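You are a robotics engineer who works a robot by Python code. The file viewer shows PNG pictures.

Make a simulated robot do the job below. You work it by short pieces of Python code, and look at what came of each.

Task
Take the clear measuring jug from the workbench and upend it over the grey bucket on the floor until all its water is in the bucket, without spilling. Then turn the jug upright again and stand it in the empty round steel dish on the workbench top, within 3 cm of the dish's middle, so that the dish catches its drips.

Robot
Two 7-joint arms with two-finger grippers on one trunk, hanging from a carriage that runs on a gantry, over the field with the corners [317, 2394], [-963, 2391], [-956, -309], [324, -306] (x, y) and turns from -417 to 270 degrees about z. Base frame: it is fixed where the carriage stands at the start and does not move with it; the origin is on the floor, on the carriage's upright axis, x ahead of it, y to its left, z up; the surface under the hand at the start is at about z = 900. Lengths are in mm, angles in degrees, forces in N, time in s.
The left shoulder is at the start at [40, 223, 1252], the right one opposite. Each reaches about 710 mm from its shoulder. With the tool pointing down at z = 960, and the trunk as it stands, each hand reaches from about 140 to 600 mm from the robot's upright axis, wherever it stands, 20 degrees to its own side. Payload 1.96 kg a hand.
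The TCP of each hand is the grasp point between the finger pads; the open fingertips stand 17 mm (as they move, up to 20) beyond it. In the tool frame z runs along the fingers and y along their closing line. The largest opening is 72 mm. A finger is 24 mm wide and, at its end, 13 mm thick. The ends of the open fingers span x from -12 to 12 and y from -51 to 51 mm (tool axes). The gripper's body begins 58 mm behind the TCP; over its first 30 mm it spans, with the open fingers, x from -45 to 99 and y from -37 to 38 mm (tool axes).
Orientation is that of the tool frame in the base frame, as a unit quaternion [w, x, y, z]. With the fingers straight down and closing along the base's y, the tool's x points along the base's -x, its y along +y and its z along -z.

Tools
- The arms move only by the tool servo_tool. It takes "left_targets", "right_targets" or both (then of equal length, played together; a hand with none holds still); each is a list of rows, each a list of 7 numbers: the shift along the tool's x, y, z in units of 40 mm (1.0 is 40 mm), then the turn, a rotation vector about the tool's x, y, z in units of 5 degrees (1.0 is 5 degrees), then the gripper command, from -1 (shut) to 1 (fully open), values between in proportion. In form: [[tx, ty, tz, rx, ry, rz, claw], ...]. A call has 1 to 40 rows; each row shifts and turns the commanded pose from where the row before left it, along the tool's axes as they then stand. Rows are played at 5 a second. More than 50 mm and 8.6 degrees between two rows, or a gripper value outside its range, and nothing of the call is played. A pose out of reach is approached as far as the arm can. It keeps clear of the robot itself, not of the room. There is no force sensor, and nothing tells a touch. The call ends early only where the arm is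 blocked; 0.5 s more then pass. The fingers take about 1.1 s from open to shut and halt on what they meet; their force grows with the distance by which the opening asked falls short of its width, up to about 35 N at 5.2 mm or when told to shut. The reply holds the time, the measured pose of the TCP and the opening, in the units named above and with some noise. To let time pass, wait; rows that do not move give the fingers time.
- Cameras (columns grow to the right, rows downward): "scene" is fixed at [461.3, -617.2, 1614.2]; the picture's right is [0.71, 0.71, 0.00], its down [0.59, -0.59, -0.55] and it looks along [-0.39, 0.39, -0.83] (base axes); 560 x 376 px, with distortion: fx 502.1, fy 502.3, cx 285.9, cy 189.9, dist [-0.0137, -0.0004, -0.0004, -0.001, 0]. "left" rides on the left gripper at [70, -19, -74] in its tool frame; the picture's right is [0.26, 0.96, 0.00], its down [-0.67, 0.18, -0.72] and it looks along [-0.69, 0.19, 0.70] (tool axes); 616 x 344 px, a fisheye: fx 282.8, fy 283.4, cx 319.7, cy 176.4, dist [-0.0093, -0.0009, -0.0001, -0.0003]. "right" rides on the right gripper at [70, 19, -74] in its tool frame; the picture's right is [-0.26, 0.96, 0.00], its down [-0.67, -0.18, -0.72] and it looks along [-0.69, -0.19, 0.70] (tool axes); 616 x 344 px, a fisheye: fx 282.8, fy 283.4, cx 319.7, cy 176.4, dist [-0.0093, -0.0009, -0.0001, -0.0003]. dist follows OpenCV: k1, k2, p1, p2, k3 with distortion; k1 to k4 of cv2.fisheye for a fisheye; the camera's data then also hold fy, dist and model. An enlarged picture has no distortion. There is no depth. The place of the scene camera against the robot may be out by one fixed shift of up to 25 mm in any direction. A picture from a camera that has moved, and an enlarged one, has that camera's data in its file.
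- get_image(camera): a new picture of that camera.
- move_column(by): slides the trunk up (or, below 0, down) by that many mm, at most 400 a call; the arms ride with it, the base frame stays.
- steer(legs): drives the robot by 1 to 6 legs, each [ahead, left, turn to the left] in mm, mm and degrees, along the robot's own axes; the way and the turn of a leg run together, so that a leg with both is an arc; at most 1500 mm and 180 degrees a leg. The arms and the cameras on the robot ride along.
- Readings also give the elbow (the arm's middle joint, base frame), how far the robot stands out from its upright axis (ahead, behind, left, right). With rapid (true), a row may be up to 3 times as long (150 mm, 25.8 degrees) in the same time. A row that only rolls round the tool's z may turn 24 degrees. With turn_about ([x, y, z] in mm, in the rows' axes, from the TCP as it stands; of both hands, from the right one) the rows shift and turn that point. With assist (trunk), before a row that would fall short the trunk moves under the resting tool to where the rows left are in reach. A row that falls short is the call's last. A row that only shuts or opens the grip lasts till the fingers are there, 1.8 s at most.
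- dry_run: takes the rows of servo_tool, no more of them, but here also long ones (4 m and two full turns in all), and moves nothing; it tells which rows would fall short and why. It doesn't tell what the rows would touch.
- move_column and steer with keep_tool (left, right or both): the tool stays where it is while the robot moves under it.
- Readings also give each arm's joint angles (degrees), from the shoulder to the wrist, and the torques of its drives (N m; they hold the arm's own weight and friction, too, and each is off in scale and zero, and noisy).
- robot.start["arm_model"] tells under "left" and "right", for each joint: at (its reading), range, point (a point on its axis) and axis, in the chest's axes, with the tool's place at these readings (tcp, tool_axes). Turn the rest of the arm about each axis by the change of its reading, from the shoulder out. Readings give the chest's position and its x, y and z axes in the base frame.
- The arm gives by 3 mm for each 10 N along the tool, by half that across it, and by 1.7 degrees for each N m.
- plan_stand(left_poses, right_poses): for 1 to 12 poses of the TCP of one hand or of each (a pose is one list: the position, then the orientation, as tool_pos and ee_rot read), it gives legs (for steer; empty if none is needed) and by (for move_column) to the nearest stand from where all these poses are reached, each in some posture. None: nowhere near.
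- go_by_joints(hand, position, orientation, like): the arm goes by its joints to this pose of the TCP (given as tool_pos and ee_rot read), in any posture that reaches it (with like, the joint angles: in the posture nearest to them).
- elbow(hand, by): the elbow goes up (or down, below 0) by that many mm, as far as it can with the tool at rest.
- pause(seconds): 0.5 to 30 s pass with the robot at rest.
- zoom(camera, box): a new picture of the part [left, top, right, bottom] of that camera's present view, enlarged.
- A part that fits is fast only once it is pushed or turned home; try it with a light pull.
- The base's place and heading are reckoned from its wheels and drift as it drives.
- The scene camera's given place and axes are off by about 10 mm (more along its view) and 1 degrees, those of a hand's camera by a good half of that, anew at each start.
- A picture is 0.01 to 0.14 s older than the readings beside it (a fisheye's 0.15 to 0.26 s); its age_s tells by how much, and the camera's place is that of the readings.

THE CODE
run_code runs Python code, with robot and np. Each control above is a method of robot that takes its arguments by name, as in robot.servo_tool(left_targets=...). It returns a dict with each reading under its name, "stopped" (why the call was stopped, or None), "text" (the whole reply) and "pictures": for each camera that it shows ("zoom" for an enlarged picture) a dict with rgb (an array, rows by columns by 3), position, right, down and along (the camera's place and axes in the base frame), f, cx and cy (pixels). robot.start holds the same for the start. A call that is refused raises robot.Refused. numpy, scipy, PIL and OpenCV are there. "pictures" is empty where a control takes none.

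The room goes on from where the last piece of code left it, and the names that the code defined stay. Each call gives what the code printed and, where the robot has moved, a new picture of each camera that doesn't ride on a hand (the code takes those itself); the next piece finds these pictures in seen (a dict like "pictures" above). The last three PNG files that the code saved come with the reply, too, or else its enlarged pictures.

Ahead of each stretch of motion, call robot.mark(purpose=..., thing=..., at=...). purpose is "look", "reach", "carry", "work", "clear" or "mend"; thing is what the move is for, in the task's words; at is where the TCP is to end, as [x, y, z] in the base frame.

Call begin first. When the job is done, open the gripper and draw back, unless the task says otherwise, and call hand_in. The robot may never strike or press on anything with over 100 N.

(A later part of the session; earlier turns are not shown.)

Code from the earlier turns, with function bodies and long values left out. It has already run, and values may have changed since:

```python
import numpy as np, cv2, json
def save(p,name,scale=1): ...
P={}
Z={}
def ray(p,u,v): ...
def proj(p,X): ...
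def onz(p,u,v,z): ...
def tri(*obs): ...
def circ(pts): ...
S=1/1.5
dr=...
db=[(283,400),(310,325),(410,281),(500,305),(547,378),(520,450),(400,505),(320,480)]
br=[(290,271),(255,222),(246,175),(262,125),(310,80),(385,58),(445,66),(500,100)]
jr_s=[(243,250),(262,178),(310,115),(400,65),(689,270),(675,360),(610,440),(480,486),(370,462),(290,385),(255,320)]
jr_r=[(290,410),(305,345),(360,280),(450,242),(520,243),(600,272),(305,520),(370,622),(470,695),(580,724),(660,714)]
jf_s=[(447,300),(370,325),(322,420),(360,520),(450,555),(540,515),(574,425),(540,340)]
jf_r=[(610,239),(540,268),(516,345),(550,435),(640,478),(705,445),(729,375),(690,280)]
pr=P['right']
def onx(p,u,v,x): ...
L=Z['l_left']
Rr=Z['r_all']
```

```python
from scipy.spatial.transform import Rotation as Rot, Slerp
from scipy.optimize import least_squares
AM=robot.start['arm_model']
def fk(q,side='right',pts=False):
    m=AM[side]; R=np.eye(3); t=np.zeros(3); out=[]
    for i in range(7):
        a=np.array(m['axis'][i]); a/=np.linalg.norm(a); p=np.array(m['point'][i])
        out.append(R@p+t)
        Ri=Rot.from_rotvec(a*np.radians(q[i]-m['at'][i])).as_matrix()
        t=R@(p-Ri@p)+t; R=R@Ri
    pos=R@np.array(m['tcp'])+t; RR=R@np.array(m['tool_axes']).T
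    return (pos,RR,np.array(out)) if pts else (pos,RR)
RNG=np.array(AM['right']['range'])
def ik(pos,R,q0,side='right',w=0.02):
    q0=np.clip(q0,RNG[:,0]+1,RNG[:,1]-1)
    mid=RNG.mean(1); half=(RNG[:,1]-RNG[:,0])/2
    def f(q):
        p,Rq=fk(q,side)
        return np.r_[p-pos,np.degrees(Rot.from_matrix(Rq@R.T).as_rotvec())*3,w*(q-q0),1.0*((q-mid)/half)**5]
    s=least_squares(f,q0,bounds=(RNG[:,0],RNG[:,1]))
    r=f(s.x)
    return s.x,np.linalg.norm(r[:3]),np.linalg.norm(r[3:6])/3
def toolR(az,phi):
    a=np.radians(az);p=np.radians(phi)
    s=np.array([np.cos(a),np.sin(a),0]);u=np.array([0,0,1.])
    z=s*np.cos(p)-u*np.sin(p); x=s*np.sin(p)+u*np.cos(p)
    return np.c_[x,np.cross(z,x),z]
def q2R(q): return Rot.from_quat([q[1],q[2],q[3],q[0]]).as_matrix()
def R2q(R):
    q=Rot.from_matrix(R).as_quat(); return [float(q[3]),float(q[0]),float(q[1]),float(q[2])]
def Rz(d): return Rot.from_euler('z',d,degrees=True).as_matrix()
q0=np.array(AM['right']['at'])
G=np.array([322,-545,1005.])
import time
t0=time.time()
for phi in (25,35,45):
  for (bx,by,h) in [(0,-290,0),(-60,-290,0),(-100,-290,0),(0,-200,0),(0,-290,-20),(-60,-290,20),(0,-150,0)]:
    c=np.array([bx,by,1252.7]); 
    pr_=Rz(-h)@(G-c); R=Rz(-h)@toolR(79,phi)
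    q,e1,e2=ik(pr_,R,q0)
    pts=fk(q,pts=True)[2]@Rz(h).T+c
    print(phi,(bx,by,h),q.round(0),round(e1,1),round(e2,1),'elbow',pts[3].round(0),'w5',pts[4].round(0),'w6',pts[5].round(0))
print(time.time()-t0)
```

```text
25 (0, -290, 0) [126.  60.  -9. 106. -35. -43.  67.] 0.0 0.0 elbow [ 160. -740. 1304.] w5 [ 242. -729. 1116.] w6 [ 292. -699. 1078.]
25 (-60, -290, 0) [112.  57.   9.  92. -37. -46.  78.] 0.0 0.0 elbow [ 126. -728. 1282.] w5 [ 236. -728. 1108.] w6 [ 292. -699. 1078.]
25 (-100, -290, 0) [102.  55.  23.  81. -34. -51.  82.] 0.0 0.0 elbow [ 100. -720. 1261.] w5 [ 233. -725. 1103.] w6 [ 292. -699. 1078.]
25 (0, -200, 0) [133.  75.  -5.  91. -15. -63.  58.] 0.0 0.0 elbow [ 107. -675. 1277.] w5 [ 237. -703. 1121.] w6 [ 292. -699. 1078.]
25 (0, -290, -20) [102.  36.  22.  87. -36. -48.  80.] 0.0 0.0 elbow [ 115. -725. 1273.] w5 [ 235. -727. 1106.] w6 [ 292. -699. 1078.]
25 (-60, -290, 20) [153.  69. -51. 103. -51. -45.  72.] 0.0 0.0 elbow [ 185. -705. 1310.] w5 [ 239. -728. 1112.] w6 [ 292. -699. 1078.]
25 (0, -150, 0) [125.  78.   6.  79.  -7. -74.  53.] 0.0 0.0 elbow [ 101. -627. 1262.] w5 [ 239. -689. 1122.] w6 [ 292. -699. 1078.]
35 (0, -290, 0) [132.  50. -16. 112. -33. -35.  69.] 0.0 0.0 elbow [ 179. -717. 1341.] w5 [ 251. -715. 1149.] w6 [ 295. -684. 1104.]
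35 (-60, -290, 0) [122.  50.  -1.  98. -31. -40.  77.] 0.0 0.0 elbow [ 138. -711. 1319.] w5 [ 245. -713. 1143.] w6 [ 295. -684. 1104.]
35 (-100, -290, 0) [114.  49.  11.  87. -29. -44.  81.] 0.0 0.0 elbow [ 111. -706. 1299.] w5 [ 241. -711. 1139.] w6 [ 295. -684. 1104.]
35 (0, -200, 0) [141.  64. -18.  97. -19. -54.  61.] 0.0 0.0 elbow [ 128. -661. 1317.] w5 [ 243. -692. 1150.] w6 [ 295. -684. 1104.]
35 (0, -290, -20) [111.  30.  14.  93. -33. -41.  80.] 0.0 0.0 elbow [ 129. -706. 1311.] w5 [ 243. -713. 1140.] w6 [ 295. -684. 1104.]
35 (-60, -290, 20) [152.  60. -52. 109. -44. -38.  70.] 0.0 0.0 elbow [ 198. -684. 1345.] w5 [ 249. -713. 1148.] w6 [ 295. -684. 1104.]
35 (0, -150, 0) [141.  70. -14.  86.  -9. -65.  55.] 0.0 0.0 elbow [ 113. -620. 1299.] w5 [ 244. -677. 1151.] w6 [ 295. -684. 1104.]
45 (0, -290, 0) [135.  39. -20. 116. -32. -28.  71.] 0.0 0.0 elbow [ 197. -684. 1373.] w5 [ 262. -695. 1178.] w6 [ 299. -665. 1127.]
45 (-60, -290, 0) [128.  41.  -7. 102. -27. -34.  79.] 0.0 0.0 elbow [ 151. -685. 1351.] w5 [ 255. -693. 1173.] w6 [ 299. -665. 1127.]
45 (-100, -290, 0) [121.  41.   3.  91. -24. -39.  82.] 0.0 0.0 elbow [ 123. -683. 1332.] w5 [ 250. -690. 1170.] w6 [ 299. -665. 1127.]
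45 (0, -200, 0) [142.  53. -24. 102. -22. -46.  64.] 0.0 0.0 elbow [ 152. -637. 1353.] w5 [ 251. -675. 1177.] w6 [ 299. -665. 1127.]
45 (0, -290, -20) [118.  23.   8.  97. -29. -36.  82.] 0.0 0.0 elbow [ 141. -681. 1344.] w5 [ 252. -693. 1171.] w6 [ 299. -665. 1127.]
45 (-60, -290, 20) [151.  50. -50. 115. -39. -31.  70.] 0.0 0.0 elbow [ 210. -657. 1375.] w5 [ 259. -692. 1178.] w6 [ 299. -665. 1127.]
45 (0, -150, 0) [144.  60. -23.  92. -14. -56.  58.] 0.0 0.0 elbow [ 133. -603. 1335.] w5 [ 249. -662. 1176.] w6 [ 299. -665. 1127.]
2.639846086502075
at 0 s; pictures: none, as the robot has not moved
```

```python
def pour_pose(th,az,phi,B,zl,GS=-84,GU=105,LS=72,LU=142):
    a=np.radians(az); s=np.array([np.cos(a),np.sin(a),0]);u=np.array([0,0,1.])
    def tcp(th,sl):
        t=np.radians(th); ds=GS-LS; du=GU-LU
        return np.array([B[0],B[1],zl])+s*(sl+ds*np.cos(t)+du*np.sin(t))+u*(-ds*np.sin(t)+du*np.cos(t))
    if th<=65: p=tcp(65,-30)
    else: p=tcp(th,np.interp(th,[65,110,170],[-30,-40,-75]))
    return p,toolR(az,phi+th)
B=np.array([-360,-140.])
qg=np.array([133,72,-5,85,-10,-68,55.])
t0=time.time()
res=[]
for phi in (25,):
 for az in (79,50):
  for (dx,dy,cz) in [(250,-200,900),(330,-200,900),(330,-200,800),(400,-200,800),(330,-120,850),(330,-280,850),(250,-200,1000)]:
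    c=np.array([B[0]-dx,B[1]-dy,cz]); q=qg.copy(); Q=[];E=[]
    for th in (0,30,65,90,115,140,165):
        p,R=pour_pose(th,az,phi,B,360)
        q,e1,e2=ik(p-c,R,q); Q.append(q);E.append(e1+e2)
    Q=np.array(Q)
    marg=np.minimum(Q-RNG[:,0],RNG[:,1]-Q).min(0)
    print(phi,az,(dx,dy,cz),'err',np.round(max(E),1),'marg',marg.round(0),'trav',np.abs(np.diff(Q,axis=0)).sum(0).round(0))
print(time.time()-t0)
```

```text
25 79 (250, -200, 900) err 119.2 marg [ 65.   0. 103.  24.   0.  58.  57.] trav [ 98.  90.  88. 113. 129. 115.  96.]
25 79 (330, -200, 900) err 127.0 marg [77.  0. 85. 41.  0. 50. 81.] trav [ 78. 100.  42. 102. 115. 119.  88.]
25 79 (330, -200, 800) err 118.7 marg [ 40.   0. 120.  25.   0.  57.  70.] trav [ 78.  96.  75.  82. 109.  91.  59.]
25 79 (400, -200, 800) err 125.8 marg [ 48.   0. 105.  43.   0.  51.  83.] trav [ 83.  87.  52.  78. 110.  96.  60.]
25 79 (330, -120, 850) err 150.0 marg [ 57.   0. 111.  28.   0.  73.  63.] trav [ 69.  83.  52.  84. 120.  88.  71.]
25 79 (330, -280, 850) err 96.4 marg [70.  0. 74. 39.  0. 34. 79.] trav [ 87. 112.  69. 110.  95. 136. 115.]
25 79 (250, -200, 1000) err 250.9 marg [  0.   0. 101.  36.  16.   7. 123.] trav [  2.  18.  68.  53. 134. 148. 114.]
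25 50 (250, -200, 900) err 127.1 marg [ 41.   0. 121.  16.   0.  63.  40.] trav [ 66. 135.  69. 117. 100. 153. 136.]
25 50 (330, -200, 900) err 283.3 marg [  0.   0. 114.  22.   0.   2. 116.] trav [ 23.  54.  46.  38. 236. 148. 151.]
25 50 (330, -200, 800) err 132.2 marg [ 35.   0. 113.  10.   0.  53.  40.] trav [ 58. 103.  51.  99. 128. 108. 118.]
25 50 (400, -200, 800) err 155.5 marg [ 36.   0. 134.  24.   0.  44.  52.] trav [ 81. 105.  69.  90. 114. 113.  98.]
25 50 (330, -120, 850) err 165.2 marg [ 58.   0. 118.  14.   0.  64.  36.] trav [ 78.  88.  51. 100. 139. 106. 123.]
25 50 (330, -280, 850) err 78.9 marg [33.  4. 86. 10. 33.  0. 27.] trav [ 97. 120. 124. 134. 120. 168. 104.]
25 50 (250, -200, 1000) err 263.5 marg [  0.   0. 103.  36.  12.   9. 124.] trav [ 26.  41.  41.  54. 174. 158. 102.]
14.485945463180542
at 0 s; pictures: none, as the robot has not moved
```

```python
_m=AM['right']; AX=np.array(_m['axis'],float); AX/=np.linalg.norm(AX,axis=1)[:,None]; PT=np.array(_m['point'],float); AT=np.array(_m['at']); TCP0=np.array(_m['tcp']); R0=Rot.from_matrix(np.array(_m['tool_axes']).T).as_matrix()
KK=[np.array([[0,-a[2],a[1]],[a[2],0,-a[0]],[-a[1],a[0],0]]) for a in AX]; K2=[k@k for k in KK]; I3=np.eye(3)
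def fkJ(q):
    R=I3; t=np.zeros(3); ps=np.zeros((7,3)); ax=np.zeros((7,3)); d=np.radians(q-AT)
    for i in range(7):
        ps[i]=R@PT[i]+t; ax[i]=R@AX[i]
        Ri=I3+np.sin(d[i])*KK[i]+(1-np.cos(d[i]))*K2[i]
        t=R@(PT[i]-Ri@PT[i])+t; R=R@Ri
    p=R@TCP0+t
    J=np.vstack([np.cross(ax,p-ps).T*np.pi/180,ax.T*3])
    return p,R@R0,J,ps
MID=RNG.mean(1); HALF=(RNG[:,1]-RNG[:,0])/2
def ikf(pos,R,q,it=25,k=3.0):
    q=q.copy()
    for _ in range(it):
        p,Rq,J,ps=fkJ(q)
        e=np.r_[pos-p,np.degrees(cv2.Rodrigues(R@Rq.T)[0].ravel())*3]
        Ji=J.T@np.linalg.inv(J@J.T+0.05*np.eye(6))
        g=-k*((q-MID)/HALF)**3
        dq=Ji@e+(np.eye(7)-Ji@J)@g*(_<it-4)
        n=np.abs(dq).max()
        if n>15: dq*=15/n
        q=np.clip(q+dq,RNG[:,0],RNG[:,1])
    p,Rq,J,ps=fkJ(q)
    return q,np.linalg.norm(pos-p)+np.degrees(np.linalg.norm(cv2.Rodrigues(R@Rq.T)[0]))
t0=time.time(); res=[]
import itertools
TH=(90,65,35,0),(90,115,140,160)
for phi,az,dx,dy,cz in itertools.product((10,25),(79,50,20,110),(200,300,400),(-200,-300,-400),(720,850)):
    c=np.array([B[0]-dx,B[1]-dy,cz]); Q={};E={}
    p,R=pour_pose(90,az,phi,B,360)
    q90,e=ikf(p-c,R,np.array([120,30,0,100,-30,0,70.]),it=20)
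    if e>3: continue
    for seq in TH:
        q=q90
        for th in seq[1:]:
            p,R=pour_pose(th,az,phi,B,360); q,e=ikf(p-c,R,q,it=12); Q[th]=q;E[th]=e
    Q[90]=q90;E[90]=0
    ks=sorted(Q); Qa=np.array([Q[k] for k in ks])
    marg=np.minimum(Qa-RNG[:,0],RNG[:,1]-Qa).min(0)
    res.append((max(E.values()),marg.min(),phi,az,dx,dy,cz,np.array([E[k] for k in ks]),Qa))
print(time.time()-t0,len(res))
res.sort(key=lambda r:(max(r[0],2),-r[1]))
for r in res[:14]: print(np.round(r[0],1),np.round(r[1]),r[2:7],r[7],np.abs(np.diff(r[8],axis=0)).sum(0).round(0))
```

```text
6.820543050765991 126
0.0 7.0 (25, 50, 200, -400, 850) [0. 0. 0. 0. 0. 0. 0.] [101. 136. 154. 181. 136. 207.  92.]
0.0 3.0 (10, 50, 200, -400, 850) [0. 0. 0. 0. 0. 0. 0.] [ 99. 148. 137. 176. 151. 200. 100.]
0.0 1.0 (10, 20, 200, -300, 850) [0. 0. 0. 0. 0. 0. 0.] [ 77. 133. 107. 181. 130. 208. 136.]
2.9 0.0 (10, 20, 200, -400, 850) [1.7 0.  0.  0.  0.  0.  2.9] [ 89. 135. 138. 194. 151. 187. 115.]
14.6 0.0 (10, 50, 300, -400, 850) [10.4  0.   0.   0.   0.   0.  14.6] [120. 141.  82. 184. 152. 186. 102.]
23.3 1.0 (10, 50, 400, -400, 720) [ 0.   0.   0.   0.   0.   0.  23.3] [100. 128.  85. 126. 114. 115.  70.]
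23.5 0.0 (10, 50, 300, -300, 850) [ 0.   0.   0.   0.   0.   6.2 23.5] [ 92. 147. 112. 169. 144. 183. 116.]
24.6 0.0 (25, 50, 200, -300, 850) [ 0.   0.   0.   0.   0.  24.6  8.4] [ 91. 122. 144. 169. 166. 201. 140.]
25.5 0.0 (25, 79, 200, -400, 720) [ 3.5  0.   0.   0.   9.9  0.  25.5] [ 92. 106.  96. 133. 152. 145. 126.]
26.2 0.0 (10, 50, 400, -300, 720) [ 0.   0.   0.   0.   0.  24.2 26.2] [ 93. 114.  96. 126. 120. 114.  70.]
29.0 0.0 (25, 20, 200, -400, 850) [12.8  0.   0.   0.   0.   0.  29. ] [ 86. 118. 109. 152. 156. 162. 114.]
30.5 0.0 (25, 79, 400, -400, 720) [30.5  0.   0.   0.   0.  23.3 10.1] [146.  81. 176. 143. 100. 138.  43.]
32.7 0.0 (10, 79, 200, -400, 720) [32.7  0.   0.   0.  21.3  0.   1.3] [ 77. 122. 104. 138. 136. 151. 103.]
34.2 0.0 (10, 79, 200, -400, 850) [34.2  0.1  0.   0.   0.   0.   8.3] [171. 126. 200. 170. 132. 177. 113.]
at 0 s; pictures: none, as the robot has not moved
```

```python
t0=time.time(); res=[]
ths=(0,35,65,90,115,140,160)
for phi,az0,az1,dx,dy,cz in itertools.product((10,20),(79,),(130,160,190),(250,330,400),(-180,-260,-340),(720,820,900)):
    c=np.array([B[0]-dx,B[1]-dy,cz]); Q=[];E=[]
    q=np.array([120,60,0,85,-20,-60,60.])
    for th in ths:
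        az=np.interp(th,[0,50,160],[az0,az0+10,az1])
        p,R=pour_pose(th,az,phi,B,360); q,e=ikf(p-c,R,q,it=14); Q.append(q);E.append(e)
        if e>20: break
    if len(Q)<7: continue
    Qa=np.array(Q); marg=np.minimum(Qa-RNG[:,0],RNG[:,1]-Qa).min(0)
    res.append((max(E),marg.min(),phi,az0,az1,dx,dy,cz,marg,Qa))
print(time.time()-t0,len(res))
res.sort(key=lambda r:(max(r[0],2),-r[1]))
for r in res[:20]: print(np.round(r[0],1),np.round(r[1]),r[2:8],r[8].round(0),np.abs(np.diff(r[9],axis=0)).sum(0).round(0))
print(res[0][9])
```

```text
6.7256622314453125 19
18.5 0.0 (10, 79, 190, 330, -260, 900) [ 66.  32.  52.  18.  16.   0. 131.] [131.  83. 113. 133.  90. 216.  32.]
45.8 0.0 (10, 79, 190, 330, -340, 820) [ 55.   9.  54.  14.  47.   0. 112.] [134. 105. 150. 140.  79. 225.  57.]
55.2 0.0 (20, 79, 190, 250, -340, 900) [ 61.  36.  55.  18.  50.   0. 146.] [164.  73. 105. 166.  61. 216.  41.]
58.7 0.0 (20, 79, 190, 400, -340, 720) [39.  1. 75.  8. 47.  0. 97.] [119. 104. 138. 136.  78. 223.  70.]
81.5 0.0 (10, 79, 130, 330, -260, 900) [67.  0. 52. 18.  0. 14. 76.] [148.  98. 122. 157.  84. 134.  85.]
96.7 0.0 (10, 79, 130, 330, -340, 820) [53.  0. 54. 15.  0.  5. 53.] [140.  96. 186. 136. 156. 138.  80.]
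106.3 0.0 (10, 79, 190, 250, -340, 820) [ 46.  23.  54.   1.  58.   0. 125.] [174.  87. 142. 159.  61. 230.  56.]
108.8 0.0 (10, 79, 130, 400, -260, 720) [31.  0. 62. 29.  0. 26. 69.] [131.  95. 165.  71. 129.  90.  47.]
113.5 0.0 (20, 79, 130, 400, -340, 720) [39.  0. 75. 19.  0.  7. 59.] [120.  82. 179. 110. 154. 125.  69.]
113.8 0.0 (10, 79, 130, 330, -340, 720) [30.  0. 74.  7.  0.  7. 41.] [136.  97. 186. 108. 177. 133. 116.]
136.3 0.0 (20, 79, 190, 330, -340, 720) [ 33.   9. 103.   0.  62.   0. 114.] [128. 115. 100. 110.  54. 211.  43.]
141.0 0.0 (10, 79, 130, 330, -260, 720) [24.  0. 68. 12.  0. 30. 53.] [154. 109. 188.  76. 121.  92.  67.]
154.9 0.0 (10, 79, 130, 250, -340, 820) [44.  0. 54.  6.  0.  0. 35.] [177. 102. 196. 152. 144. 178. 119.]
161.3 0.0 (20, 79, 130, 330, -340, 720) [ 32.   0. 103.  10.   0.  19.  41.] [121. 103. 152.  97. 132. 123.  95.]
168.4 0.0 (10, 79, 130, 330, -260, 820) [47.  0. 48. 22.  0. 22. 60.] [160.  88. 198. 111. 142. 112.  63.]
174.9 0.0 (20, 79, 130, 400, -260, 720) [34.  0. 99. 30.  0. 34. 66.] [107.  97. 131.  68. 103.  89.  49.]
231.0 0.0 (20, 79, 160, 400, -340, 720) [37.  0. 75. 12.  0.  7. 12.] [156.  82. 198. 115. 156. 183. 137.]
255.6 0.0 (10, 79, 160, 400, -180, 720) [31.  0. 93. 22.  0. 46. 45.] [122.  95. 110.  51. 118. 102.  90.]
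283.5 0.0 (10, 79, 160, 400, -260, 720) [29.  0. 62. 12.  0. 26. 28.] [155.  95. 168.  76. 129. 147. 102.]
[[  30.3   46.7   94.9   19.5    0.1 -100.6   34.3]
 [  69.5   60.8   44.9   58.7    3.4  -59.4   33.9]
 [  92.7   46.9   23.8   72.6   20.4  -31.2   25.3]
 [ 104.5   31.5   21.    97.9   32.5    3.7   25.7]
 [  96.6   14.8   22.9  115.8   48.3   46.6   39.8]
 [  64.7   23.7   32.9  107.7   68.2  101.8   36.5]
 [  47.8    9.4    5.6   79.3   46.6  115.    41.2]]
at 0 s; pictures: none, as the robot has not moved
```

```python
def jugpts(p,R,phi,GS=-84,GU=105):
    f=np.radians(phi)
    s=R@np.array([np.sin(f),0,np.cos(f)]); u=R@np.array([np.cos(f),0,-np.sin(f)])
    o=p-GS*s-GU*u
    return o,s,u
def optpath(phi,thmax,seed,marg=16,wsp=1.0):
    ths=np.array([0,35,65,90,115,(115+thmax)/2,thmax]); n=len(ths)
    Rg=toolR(79,phi)
    def f(x):
        Q=x[:7*n].reshape(n,7); c=x[7*n:7*n+3]; r=[]
        for i,th in enumerate(ths):
            p,R,J,ps=fkJ(Q[i]); o,s,u=jugpts(p+c,R,phi)
            lip=o+72*s+142*u; mouth=o+142*u
            if i==0:
                r+=list(np.degrees(cv2.Rodrigues(R@Rg.T)[0].ravel())*1.0)
                r+=[max(0,abs(p[0]-330)-70)*.3,max(0,abs(p[1]+340)-80)*.3,max(0,abs(p[2]+190)-60)*.3]
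            else:
                r+=[(np.degrees(np.arccos(np.clip(u[2],-1,1)))-th)*2, np.degrees(R[2,1])*(wsp if th<=115 else .1*wsp)]
                if th>=65: r+=[max(0,np.hypot(*lip[:2])-(35 if th<=115 else 70))*.5,max(0,abs(lip[2]-375)-15)*.5]
                if th>115: r+=[max(0,np.hypot(*mouth[:2])-35)*.5]
                r+=[max(0,340-(o[2]-50*np.sin(np.radians(th))))*.5,max(0,400-(ps[5]+c)[2])*.5]
            r+=list(np.maximum(0,np.abs(Q[i]-MID)-(HALF-marg))*1.0)
            r+=[max(0,35-Q[i][3])]
        r+=list((np.diff(Q,axis=0)*np.array([1.2,1.2,1,1,.7,.7,.5])*.06).ravel())
        r+=[max(0,690-c[2])]
        return np.array(r)
    s=least_squares(f,seed,max_nfev=40,x_scale=np.r_[np.ones(7*n)*10,np.ones(3)*50])
    Q=s.x[:7*n].reshape(n,7); c=s.x[7*n:]
    return s.cost,Q,c,ths
def show(cost,Q,c,ths,phi):
    print('cost',round(cost,1),'chest rel bucket',c.round(0))
    for q,th in zip(Q,ths):
        p,R,J,ps=fkJ(q); o,s,u=jugpts(p+c,R,phi)
        print(' ',th,q.round(0),'tcp',p.round(0),'az_y',round(np.degrees(np.arctan2(R[1,1],R[0,1]))),'ytilt',round(np.degrees(R[2,1])),'tilt',round(np.degrees(np.arccos(u[2]))),'lip',(o+72*s+142*u).round(0),'elb',ps[3].round(0))
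t0=time.time()
qa=np.array([120,70,0,85,-15,-70,55.])
outs=[]
for phi,qe in [(10,[90,10,0,110,-60,60,60]),(10,[110,40,0,90,-20,-40,-110]),(10,[90,20,0,100,-40,-40,150])]:
    seed=np.r_[np.linspace(qa,qe,7).ravel(),-330,280,800]
    o=optpath(phi,160,seed); show(*o,phi); outs.append(o); print(time.time()-t0)
```

```text
cost 11.1 chest rel bucket [-418.  448.  867.]
  0.0 [119.  73.   1. 103. -38. -55.  68.] tcp [ 307. -260. -227.] az_y -11 ytilt 0 tilt 0 lip [-82. 342. 678.] elb [ 120. -472.   12.]
  35.0 [118.  63.  -5.  89. -22. -40.  66.] tcp [ 341. -371. -323.] az_y -21 ytilt 0 tilt 35 lip [-23. 216. 486.] elb [ 157. -455.   30.]
  65.0 [115.  53. -11.  77.  -7. -31.  79.] tcp [ 344. -494. -352.] az_y -38 ytilt 0 tilt 65 lip [-13.  33. 390.] elb [ 190. -434.   40.]
  90.0 [112.  29. -13.  80.   6. -22.  48.] tcp [ 389. -478. -339.] az_y 8 ytilt 0 tilt 90 lip [-34.   8. 372.] elb [ 259. -354.   57.]
  115.0 [108.  19. -14.  94.   6.  20.  25.] tcp [ 418. -453. -350.] az_y 46 ytilt 0 tilt 115 lip [ 23. -27. 360.] elb [ 282. -312.   48.]
  137.5 [ 93.  19. -14.  98.   0.  61.  17.] tcp [ 398. -443. -375.] az_y 61 ytilt 1 tilt 138 lip [ 60. -37. 360.] elb [ 285. -314.  -14.]
  160.0 [74. 21. -8. 90. -4. 95. 10.] tcp [ 361. -419. -389.] az_y 70 ytilt 0 tilt 160 lip [ 68. -17. 390.] elb [ 265. -318.  -95.]
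5.290168762207031
cost 15.1 chest rel bucket [-428.  323.  726.]
  0.0 [129.  85.   4.  93. -18. -71.  62.] tcp [ 310. -324. -220.] az_y -11 ytilt 0 tilt 0 lip [-88. 152. 543.] elb [  77. -482.   -6.]
  35.0 [130.  55.  -1.  80.   0. -70.  46.] tcp [ 361. -377. -223.] az_y 6 ytilt 0 tilt 35 lip [-82.  94. 444.] elb [ 173. -435.   76.]
  65.0 [127.  34.  -3.  72.  13. -60.  33.] tcp [ 425. -411. -211.] az_y 18 ytilt 0 tilt 65 lip [-34.   7. 389.] elb [ 228. -368.  109.]
  90.0 [130.  19.  -4.  84.   3. -36. -37.] tcp [ 481. -344. -210.] az_y 107 ytilt 0 tilt 90 lip [ 18. -30. 360.] elb [ 246. -311.  136.]
  115.0 [131.  40.  -8.  84. -23. -44. -87.] tcp [ 449. -344. -209.] az_y 156 ytilt 0 tilt 115 lip [ 34.   9. 360.] elb [ 208. -392.  109.]
  137.5 [122.  60.   1.  85. -34. -42. -92.] tcp [ 425. -345. -234.] az_y 152 ytilt -1 tilt 138 lip [ 41.  57. 360.] elb [ 166. -448.   45.]
  160.0 [ 109.   82.    5.   95.  -52.  -37. -100.] tcp [ 353. -353. -248.] az_y 137 ytilt -1 tilt 160 lip [ 16.  68. 390.] elb [  86. -480.  -14.]
10.313057661056519
cost 16.6 chest rel bucket [-169.  462.  883.]
  0.0 [121.  79.   2.  99. -32. -63.  66.] tcp [ 301. -291. -232.] az_y -11 ytilt 0 tilt 0 lip [161. 324. 688.] elb [  97. -478.    2.]
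  35.0 [120.  68. -13.  87. -25. -42.  62.] tcp [ 302. -404. -337.] az_y -24 ytilt 0 tilt 35 lip [193. 194. 487.] elb [ 133. -467.   22.]
  65.0 [118.  61. -41.  86. -28. -28.  45.] tcp [ 164. -528. -378.] az_y -14 ytilt 0 tilt 65 lip [ 18.  30. 380.] elb [ 148. -459.   34.]
  90.0 [116.  42. -39. 106.  -9.  -6.  99.] tcp [ 155. -511. -367.] az_y -61 ytilt 0 tilt 90 lip [ 18. -30. 360.] elb [ 213. -410.   61.]
  115.0 [102.  28. -28.  90.   0. -38. 138.] tcp [ 179. -487. -364.] az_y -86 ytilt 0 tilt 115 lip [-22. -27. 362.] elb [ 265. -355.   22.]
  137.5 [ 85.  14. -27.  74.  -3. -64. 153.] tcp [ 192. -445. -374.] az_y -86 ytilt 2 tilt 138 lip [-67.   6. 377.] elb [ 287. -299.  -46.]
  160.0 [ 63.  -4. -37.  51.  -3. -86. 154.] tcp [ 217. -396. -405.] az_y -62 ytilt 1 tilt 160 lip [-70.   2. 390.] elb [ 261. -219. -140.]
14.335229635238647
at 0 s; pictures: none, as the robot has not moved
```

```python
def rows_from(p0,R0_,poses,grip):
    rows=[];p=np.array(p0,float);R=R0_
    for i,(pp,RR) in enumerate(poses):
        t=R.T@(pp-p)/40; r=np.degrees(Rot.from_matrix(R.T@RR).as_rotvec())/5
        g=grip[i] if hasattr(grip,'__len__') else grip
        rows.append([float(x) for x in np.r_[t,r,g]]); p=pp;R=RR
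    return rows
def sm(x): x=np.clip(x,0,1); return x*x*(3-2*x)
def pour2(th,phi,Bc,zl,az0=79,az1=160,GS=-84,GU=105,LS=72,LU=142):
    az=az0+(az1-az0)*sm((th-30)/(150-30))
    a=np.radians(az); s=np.array([np.cos(a),np.sin(a),0]);u=np.array([0,0,1.])
    t=np.radians(th); ds=GS-LS; du=GU-LU
    sl=np.interp(th,[0,35,65,110,165],[110,60,-10,-30,-60])
    zz=zl+np.interp(th,[0,35,65,90,130,165],[260,120,25,0,0,20])
    p=np.array([Bc[0],Bc[1],zz])+s*(sl+ds*np.cos(t)+du*np.sin(t))+u*(-ds*np.sin(t)+du*np.cos(t))
    return p,toolR(az,phi+th)
st=robot.start
pS=np.array(st['right_tool_pos']);RS=q2R(st['right_ee_rot'])
phi=12
c0=np.array([0,0,1252.7])
stand=np.array([-60,-220,0.])
Gw=np.array([322,-545,1012.]); Rg=toolR(79,phi)
pre=Gw-70*Rg[:,2]
sl_=Slerp([0,1],Rot.from_matrix([RS,Rg]))
base=[(pS+(pre-stand-pS)*k,sl_(k).as_matrix()) for k in (.25,.5,.75,1)]+[(Gw-stand,Rg),(Gw-stand+[0,0,70],Rg)]
q=q0.copy()
for p,R in base:
    q,e=ikf(p-c0,R,q); print(q.round(0),round(e,1),(fkJ(q)[3][3:6]+c0+stand).round(0).tolist())
ql=q
for (dx,dy,cz,az1) in [(410,-430,830,160),(390,-400,800,160),(380,-380,800,170),(420,-380,780,160)]:
    Bc=np.array([dx,dy]); zl=370-cz+1252.7
    ths=list(range(0,161,20))
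    poses=[pour2(t,phi,Bc,zl,az1=az1) for t in ths]
    q=ql;Q=[]
    for p,R in poses:
        q,e=ikf(p-c0,R,q);Q.append(np.r_[q,e])
    print((dx,dy,cz,az1),'first',poses[0][0].round(0)); print(np.array(Q).round(0))
    r=robot.dry_run(right_targets=rows_from(pS,RS,base+poses,1)); print(r['text'])
```

```text
[144.  22. -35.  89. -33. -67.   8.] 0.0 [[136.0, -554.0, 1431.0], [262.0, -675.0, 1321.0], [318.0, -677.0, 1280.0]]
[135.  47. -14.  74. -26. -83.  30.] 0.0 [[121.0, -637.0, 1358.0], [267.0, -728.0, 1246.0], [330.0, -730.0, 1215.0]]
[115.  65.  18.  65. -12. -91.  43.] 0.0 [[97.0, -676.0, 1278.0], [253.0, -755.0, 1170.0], [314.0, -767.0, 1139.0]]
[ 68.  75.  76.  62.   6. -88.  50.] 0.0 [[65.0, -687.0, 1212.0], [225.0, -762.0, 1106.0], [277.0, -778.0, 1063.0]]
[ 65.  74.  80.  75.   3. -74.  53.] 0.0 [[67.0, -686.0, 1207.0], [235.0, -712.0, 1091.0], [290.0, -711.0, 1048.0]]
[ 85.  81.  72.  85.  14. -72.  55.] 0.0 [[45.0, -696.0, 1238.0], [234.0, -714.0, 1160.0], [290.0, -711.0, 1118.0]]
(410, -430, 830, 160) first [ 401. -475. 1016.]
[[  59.   53.   85.   10.    0. -114.   56.   26.]
 [  71.   61.   58.   24.   -3.  -96.   53.   24.]
 [  70.   51.   43.    7.    1.  -95.   47.    9.]
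 [  78.   45.   21.   12.    0.  -82.   42.    5.]
 [  76.   40.  -23.    2.  -64.  -56.   97.    0.]
 [  15.  118.  -63.    2.  -84.    1.  172.  918.]
 [  34.  147.  -90.    2.  -84.  -21.  172. 1142.]
 [  75.  119.   91.   87.   79.  -72.  172.  351.]
 [ 149.  147.    6.  103.  -21.   -5.  172.  123.]]
right hand would fall short: row 7, 8, 9, 10, 11 (row 7: joint 6 at its end (1 is at the shoulder); short by 36.0 mm and 0.0 degrees; another posture of the arm reaches the last pose; with assist the robot looks for a place from which the rows are in reach)
(390, -400, 800, 160) first [ 381. -445. 1046.]
[[  70.   65.   74.   35.   11. -105.   48.    0.]
 [  88.   66.   44.   39.   -1.  -94.   53.    0.]
 [ 110.   61.    9.   51.   -7.  -77.   55.    0.]
 [ 111.   47.   -7.   53.   -8.  -65.   49.    0.]
 [ 119.   27.  -21.   74.   -7.  -40.   42.    0.]
 [ 125.   11.  -22.  101.   -1.   -5.   31.    0.]
 [ 124.    9.  -18.  123.    3.   39.   20.    0.]
 [ 104.    7.  -22.  127.   -6.   83.   16.    0.]
 [  83.   19.   -8.  115.   -2.  113.    9.    0.]]
every row is in reach
(380, -380, 800, 170) first [ 371. -425. 1046.]
[[ 75.  72.  71.  51.  13. -96.  46.   0.]
 [103.  70.  30.  54.   2. -86.  50.   0.]
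 [120.  61.   3.  63.   4. -71.  46.   0.]
 [117.  47.  -5.  63.   4. -60.  40.   0.]
 [123.  29. -13.  80.   6. -36.  31.   0.]
 [129.  17. -13. 107.   9.  -0.  21.   0.]
 [127.  19. -16. 127.  -2.  44.  -1.   0.]
 [ 71. -22. -64. 126. -63.  95.   9.   0.]
 [ 72.  -2. -32. 114. -32. 115.   6.  19.]]
every row is in reach
(420, -380, 780, 160) first [ 411. -425. 1066.]
[[  76.   63.   73.   37.   11. -102.   52.    0.]
 [  93.   63.   43.   41.    1.  -92.   56.    0.]
 [ 111.   57.   12.   50.   -2.  -77.   55.    0.]
 [ 111.   44.   -2.   50.   -2.  -68.   49.    0.]
 [ 119.   25.  -15.   69.    0.  -45.   41.    0.]
 [ 127.   10.  -16.   97.    5.  -11.   32.    0.]
 [ 128.    8.  -12.  120.   11.   32.   23.    0.]
 [ 113.   14.   -7.  127.   20.   76.   23.    0.]
 [  90.   28.    6.  117.   21.  109.   13.    0.]]
every row is in reach
at 0 s; pictures: scene
```

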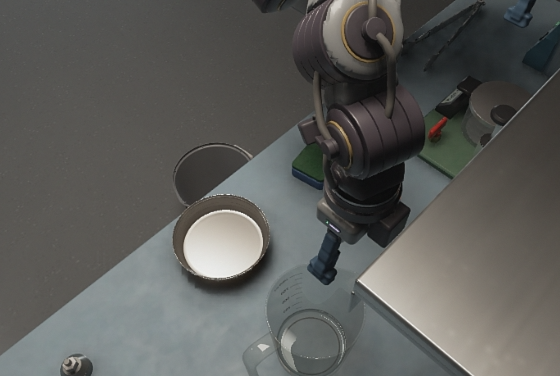

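```python
def bez(P,t):
    P=[np.array(p,float) for p in P]
    while len(P)>1: P=[a+(b-a)*t for a,b in zip(P[:-1],P[1:])]
    return P[0]
def approach(pA,RA,pre,Rg,n,bow):
    # wrist point follows a bowed curve, the tool turns evenly
    wA=pA-173*RA[:,2]; wB=pre-173*Rg[:,2]
    s=Slerp([0,1],Rot.from_matrix([RA,Rg])); out=[]
    for i in range(1,n+1):
        k=i/n; R=s(k).as_matrix()
        w=bez([wA,(wA+wB)/2+bow,wB],k)
        out.append((w+173*R[:,2],R))
    return out
phi=15; Rg=toolR(79,phi); pre=Gw-60*Rg[:,2]
for stand,h in [((-40,-180),0),((-50,-200),0),((-140,-290),20),((-100,-250),10)]:
    o=np.r_[stand,0]; H=Rz(h)
    pA=o+H@pS; RA=H@RS
    poses=approach(pA,RA,pre,Rg,6,np.array([-110,10,-20]))+[(Gw,Rg),(Gw+[0,0,80],Rg)]
    q=q0.copy(); print(stand,h,'hand',pA.round(0))
    rel=[(H.T@(p-o),H.T@R) for p,R in poses]
    for (p,R),(pw,_) in zip(rel,poses):
        q,e=ikf(p-c0,R,q,it=12,k=1); print('  ',q.round(0),round(e,1),pw.round(0),((fkJ(q)[3][3:6]+c0)@H.T+o).round(0).tolist())
    print(robot.dry_run(right_targets=rows_from(pS,RS,rel,1))['text'])
```

```text
(-40, -180) 0 hand [ 300. -584. 1150.]
   [149.   8. -48. 113. -32. -50. -11.] 0.0 [ 243. -577. 1108.] [[148.0, -461.0, 1461.0], [224.0, -599.0, 1330.0], [266.0, -612.0, 1276.0]]
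   [147.  20. -48. 112. -33. -56.  -1.] 0.0 [ 210. -567. 1077.] [[145.0, -511.0, 1442.0], [204.0, -633.0, 1287.0], [244.0, -640.0, 1230.0]]
   [146.  35. -45. 106. -33. -63.  14.] 0.0 [ 200. -562. 1057.] [[129.0, -568.0, 1410.0], [190.0, -669.0, 1241.0], [234.0, -670.0, 1188.0]]
   [147.  53. -37.  95. -31. -73.  32.] 0.0 [ 215. -563. 1044.] [[98.0, -621.0, 1360.0], [184.0, -702.0, 1192.0], [237.0, -701.0, 1147.0]]
   [139.  72. -15.  81. -22. -83.  49.] 0.0 [ 253. -576. 1036.] [[68.0, -653.0, 1290.0], [192.0, -726.0, 1144.0], [252.0, -733.0, 1108.0]]
   [ 76.  77.  65.  59.   3. -91.  51.] 0.0 [ 311. -602. 1028.] [[79.0, -651.0, 1221.0], [228.0, -743.0, 1114.0], [279.0, -766.0, 1072.0]]
   [ 75.  77.  67.  72.   2. -79.  52.] 0.0 [ 322. -545. 1012.] [[77.0, -651.0, 1220.0], [237.0, -701.0, 1100.0], [290.0, -709.0, 1057.0]]
   [111.  83.  48.  81.  29. -77.  42.] 0.0 [ 322. -545. 1092.] [[54.0, -659.0, 1254.0], [245.0, -702.0, 1189.0], [290.0, -709.0, 1137.0]]
every row is in reach
(-50, -200) 0 hand [ 290. -604. 1150.]
   [149.   8. -47. 113. -32. -50. -10.] 0.0 [ 235. -593. 1108.] [[138.0, -479.0, 1462.0], [216.0, -616.0, 1330.0], [257.0, -628.0, 1276.0]]
   [147.  19. -47. 112. -33. -55.   0.] 0.0 [ 203. -581. 1077.] [[136.0, -528.0, 1443.0], [197.0, -648.0, 1287.0], [237.0, -654.0, 1230.0]]
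   [146.  34. -43. 107. -33. -62.  15.] 0.0 [ 195. -572. 1057.] [[122.0, -584.0, 1411.0], [185.0, -681.0, 1241.0], [229.0, -680.0, 1188.0]]
   [145.  52. -35.  97. -32. -71.  34.] 0.0 [ 212. -570. 1044.] [[93.0, -637.0, 1363.0], [181.0, -712.0, 1192.0], [234.0, -708.0, 1147.0]]
   [137.  71. -13.  83. -24. -79.  51.] 0.0 [ 251. -579. 1036.] [[64.0, -671.0, 1293.0], [190.0, -734.0, 1143.0], [250.0, -736.0, 1108.0]]
   [ 76.  77.  65.  63.  -5. -87.  59.] 0.0 [ 311. -602. 1028.] [[69.0, -671.0, 1221.0], [222.0, -749.0, 1108.0], [279.0, -766.0, 1072.0]]
   [ 78.  76.  62.  74.  -7. -75.  60.] 0.0 [ 322. -545. 1012.] [[74.0, -669.0, 1221.0], [232.0, -707.0, 1094.0], [290.0, -709.0, 1057.0]]
   [112.  83.  46.  84.  18. -74.  52.] 0.0 [ 322. -545. 1092.] [[47.0, -679.0, 1255.0], [237.0, -707.0, 1181.0], [290.0, -709.0, 1137.0]]
every row is in reach
(-140, -290) 20 hand [ 318. -554. 1150.]
   [152.   8. -48. 117. -32. -48.  -9.] 0.0 [ 252. -553. 1108.] [[123.0, -491.0, 1468.0], [238.0, -591.0, 1330.0], [280.0, -586.0, 1276.0]]
   [152.  20. -50. 120. -34. -50.   2.] 0.0 [ 211. -549. 1079.] [[132.0, -544.0, 1453.0], [218.0, -631.0, 1287.0], [256.0, -620.0, 1230.0]]
   [152.  35. -51. 116. -37. -55.  17.] 0.0 [ 197. -547. 1061.] [[133.0, -606.0, 1423.0], [203.0, -673.0, 1241.0], [243.0, -655.0, 1188.0]]
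   [157.  53. -52. 107. -40. -60.  37.] 0.0 [ 211. -552. 1049.] [[116.0, -668.0, 1376.0], [194.0, -714.0, 1191.0], [243.0, -691.0, 1147.0]]
   [167.  71. -53.  93. -43. -66.  61.] 0.0 [ 250. -569. 1039.] [[89.0, -714.0, 1309.0], [194.0, -748.0, 1136.0], [255.0, -728.0, 1108.0]]
   [169.  91. -43.  70. -49. -72.  91.] 0.0 [ 311. -602. 1028.] [[77.0, -725.0, 1226.0], [210.0, -775.0, 1076.0], [279.0, -766.0, 1072.0]]
   [168.  91. -33.  83. -20. -62.  69.] 0.0 [ 322. -545. 1012.] [[80.0, -724.0, 1229.0], [229.0, -723.0, 1086.0], [290.0, -709.0, 1057.0]]
   [166.  75. -41.  89. -51. -57.  95.] 0.0 [ 322. -545. 1092.] [[92.0, -716.0, 1296.0], [226.0, -735.0, 1142.0], [290.0, -709.0, 1137.0]]
every row is in reach
(-100, -250) 10 hand [ 305. -589. 1150.]
   [150.   8. -47. 115. -32. -49. -10.] 0.0 [ 244. -582. 1108.] [[128.0, -492.0, 1465.0], [227.0, -612.0, 1330.0], [270.0, -616.0, 1276.0]]
   [149.  19. -48. 116. -33. -53.   1.] 0.0 [ 208. -572. 1078.] [[132.0, -543.0, 1449.0], [208.0, -647.0, 1287.0], [247.0, -643.0, 1230.0]]
   [149.  34. -47. 112. -35. -58.  17.] 0.0 [ 197. -564. 1059.] [[126.0, -602.0, 1418.0], [194.0, -683.0, 1241.0], [237.0, -672.0, 1188.0]]
   [151.  52. -43. 103. -36. -65.  36.] 0.0 [ 212. -564. 1046.] [[102.0, -661.0, 1370.0], [188.0, -717.0, 1191.0], [239.0, -702.0, 1147.0]]
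   [153.  72. -33.  90. -32. -72.  56.] 0.0 [ 251. -576. 1037.] [[72.0, -702.0, 1302.0], [192.0, -744.0, 1140.0], [253.0, -734.0, 1108.0]]
   [170.  93. -30.  76.  14. -75.  46.] 66.2 [ 311. -602. 1028.] [[42.0, -715.0, 1223.0], [198.0, -761.0, 1097.0], [240.0, -768.0, 1042.0]]
   [170. 100. -25.  81.  36. -64.  34.] 119.4 [ 322. -545. 1012.] [[37.0, -711.0, 1194.0], [202.0, -725.0, 1071.0], [223.0, -720.0, 1005.0]]
   [157.  95.  12.  88.  37. -64.  44.] 0.0 [ 322. -545. 1092.] [[42.0, -715.0, 1229.0], [244.0, -718.0, 1188.0], [290.0, -709.0, 1137.0]]
every row is in reach
at 0 s; pictures: scene
```

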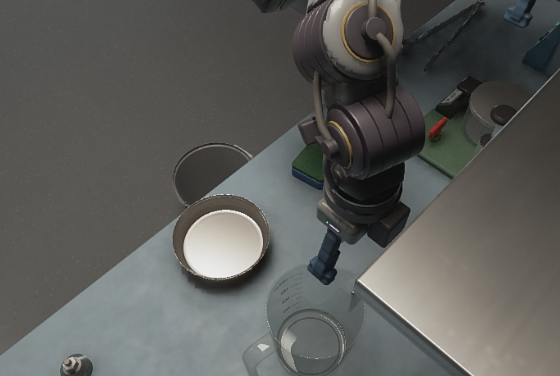

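```python
robot.mark(purpose='reach',thing='clear measuring jug',at=[322,-545,1012])
r=robot.steer(legs=[[-45,-190,0]]); print(r['text']); last=r
P2=robot.get_image(camera='right')['pictures']['right']; save(P2,'right.png',2)
Z['r2_all']=robot.zoom(camera='right',box=[60,0,616,344])['pictures']['zoom']; save(Z['r2_all'],'r2_all.png',1.5)
print({k:v for k,v in P2.items() if k!='rgb'}, proj(P2,[[338,-462,1042],[338,-462,900],[320,-554,1030]]))
```

```text
time_s: 1.8
left_tool_pos: [266.1, -213.3, 1241.2]
left_ee_rot: [-0.001, 0.0, 1.0, -0.001]
left_gripper_width: 72.0
left_joint angles: [156.9, -6.0, 59.4, 91.8, 43.0, -64.9, 18.0]
left_joint torques: [9.67, 5.39, 1.45, -7.67, 0.04, 0.03, 0.0]
left_elbow: [108.3, -17.9, 1483.5]
right_tool_pos: [294.0, -592.1, 1149.3]
right_ee_rot: [0.0, 0.001, 1.0, -0.001]
right_gripper_width: 72.3
right_joint angles: [150.3, -0.2, -46.1, 107.2, -31.7, -46.7, -17.8]
right_joint torques: [13.49, -3.18, -2.58, -5.61, 0.06, -0.03, 0.01]
right_elbow: [142.1, -433.6, 1466.7]
trunk travel left (down, up): [-575.0, 265.0]
robot x, y, heading: [-42.9, -189.1, 0.1]
stands out: [386.0, 94.0, 280.0, 456.0]
chest position: [-43.5, -188.4, 1251.7]
chest axes: [[1.0, 0.0, 0.0], [0.0, 1.0, -0.0001], [0.0, 0.0001, 1.0]]
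{'position': array([ 225.8, -574.3, 1222.2]), 'right': array([0.3, 1. , 0. ]), 'down': array([ 0.7, -0.2,  0.7]), 'along': array([ 0.7, -0.2, -0.7]), 'f': 282.8, 'cx': 319.7, 'cy': 176.4, 'fy': 283.4, 'dist': array([-0., -0., -0., -0.]), 'model': 'fisheye', 'age_s': 0.172} [[495.5  81.7]
 [436.2  27.5]
 [379.7  70.8]]
at 2 s; pictures: scene, right.png, r2_all.png
```

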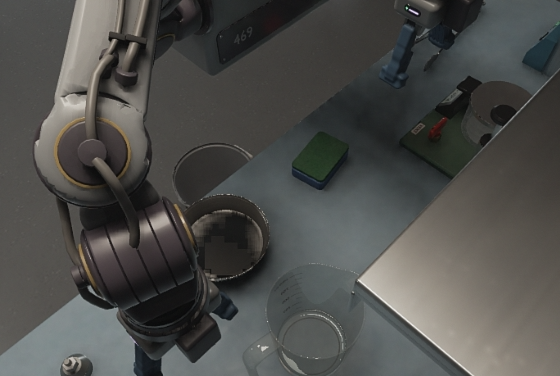

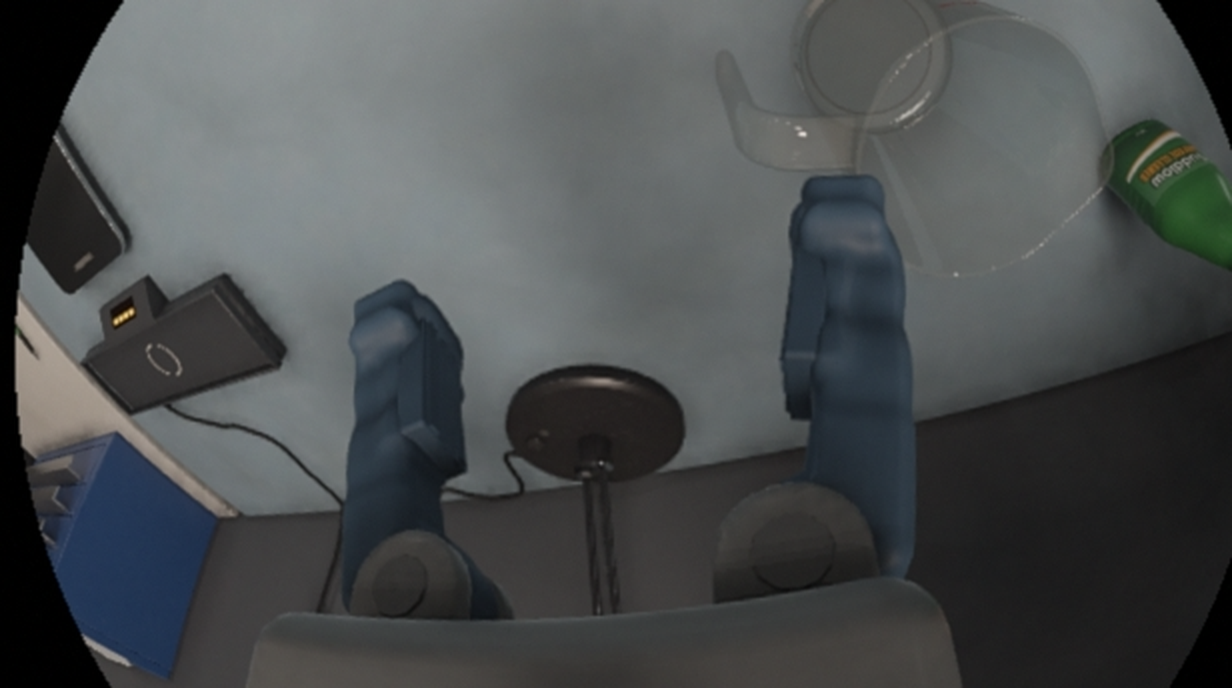

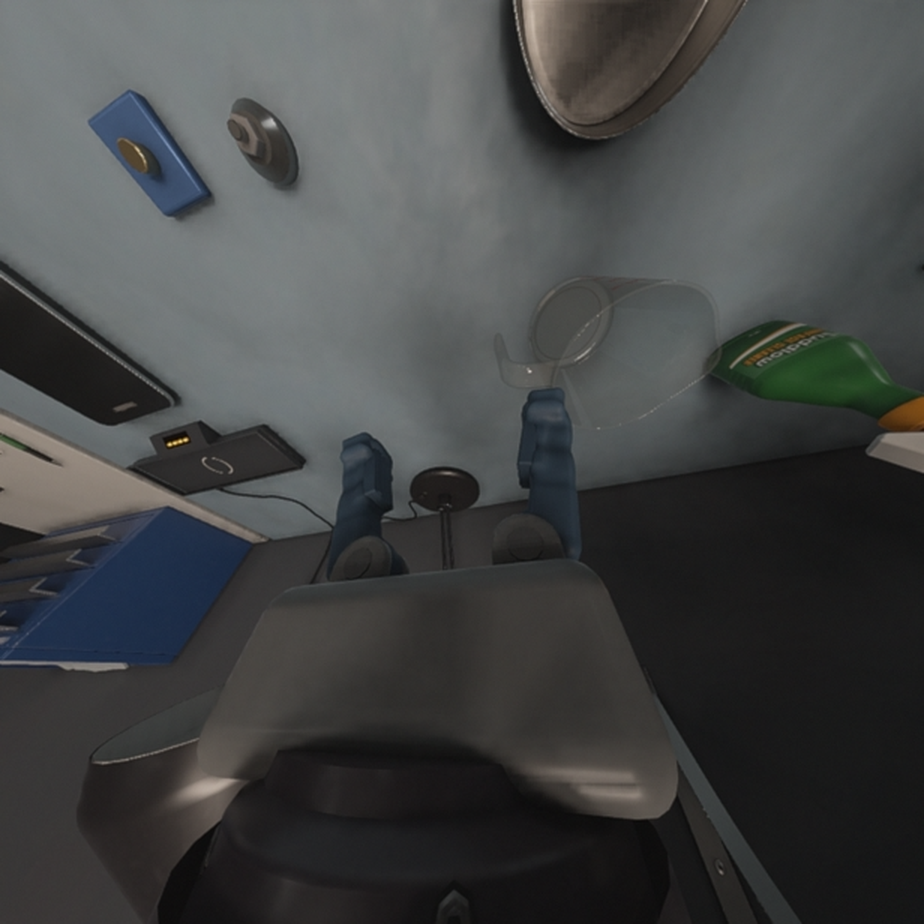

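```python
np.set_printoptions(precision=2,suppress=True)
for n,(u,v) in dict(left=(91,760),left2=(77,815),r=(220,688),r2=(200,738)).items():
    d=ray(Z['r2_all'],u*S,v*S); print(n,d,'az',np.degrees(np.arctan2(d[1],d[0])).round(1),[(P2['position']+d*t).round(0) for t in (200,260,320)])
Z['r2_jug']=robot.zoom(camera='right',box=[345,0,560,150])['pictures']['zoom']; save(Z['r2_jug'],'r2_jug.png',1.5)
Z['r2_h']=robot.zoom(camera='right',box=[350,15,440,100])['pictures']['zoom']; save(Z['r2_h'],'r2_h.png',1.5)
Z['s2']=robot.zoom(camera='scene',box=[235,250,375,376])['pictures']['zoom']; save(Z['s2'],'s2.png',1.5)
```

```text
left [ 0.48 -0.87  0.12] az -60.9 [array([ 322., -748., 1246.]), array([ 351., -800., 1253.]), array([ 380., -852., 1261.])]
left2 [ 0.51 -0.84  0.18] az -59.1 [array([ 327., -743., 1258.]), array([ 357., -794., 1269.]), array([ 387., -844., 1280.])]
r [ 0.6  -0.8   0.03] az -53.0 [array([ 346., -734., 1228.]), array([ 382., -782., 1230.]), array([ 418., -830., 1231.])]
r2 [ 0.61 -0.79  0.11] az -52.3 [array([ 347., -732., 1244.]), array([ 384., -779., 1250.]), array([ 420., -826., 1257.])]
at 2 s; pictures: r2_jug.png, r2_h.png, s2.png
```

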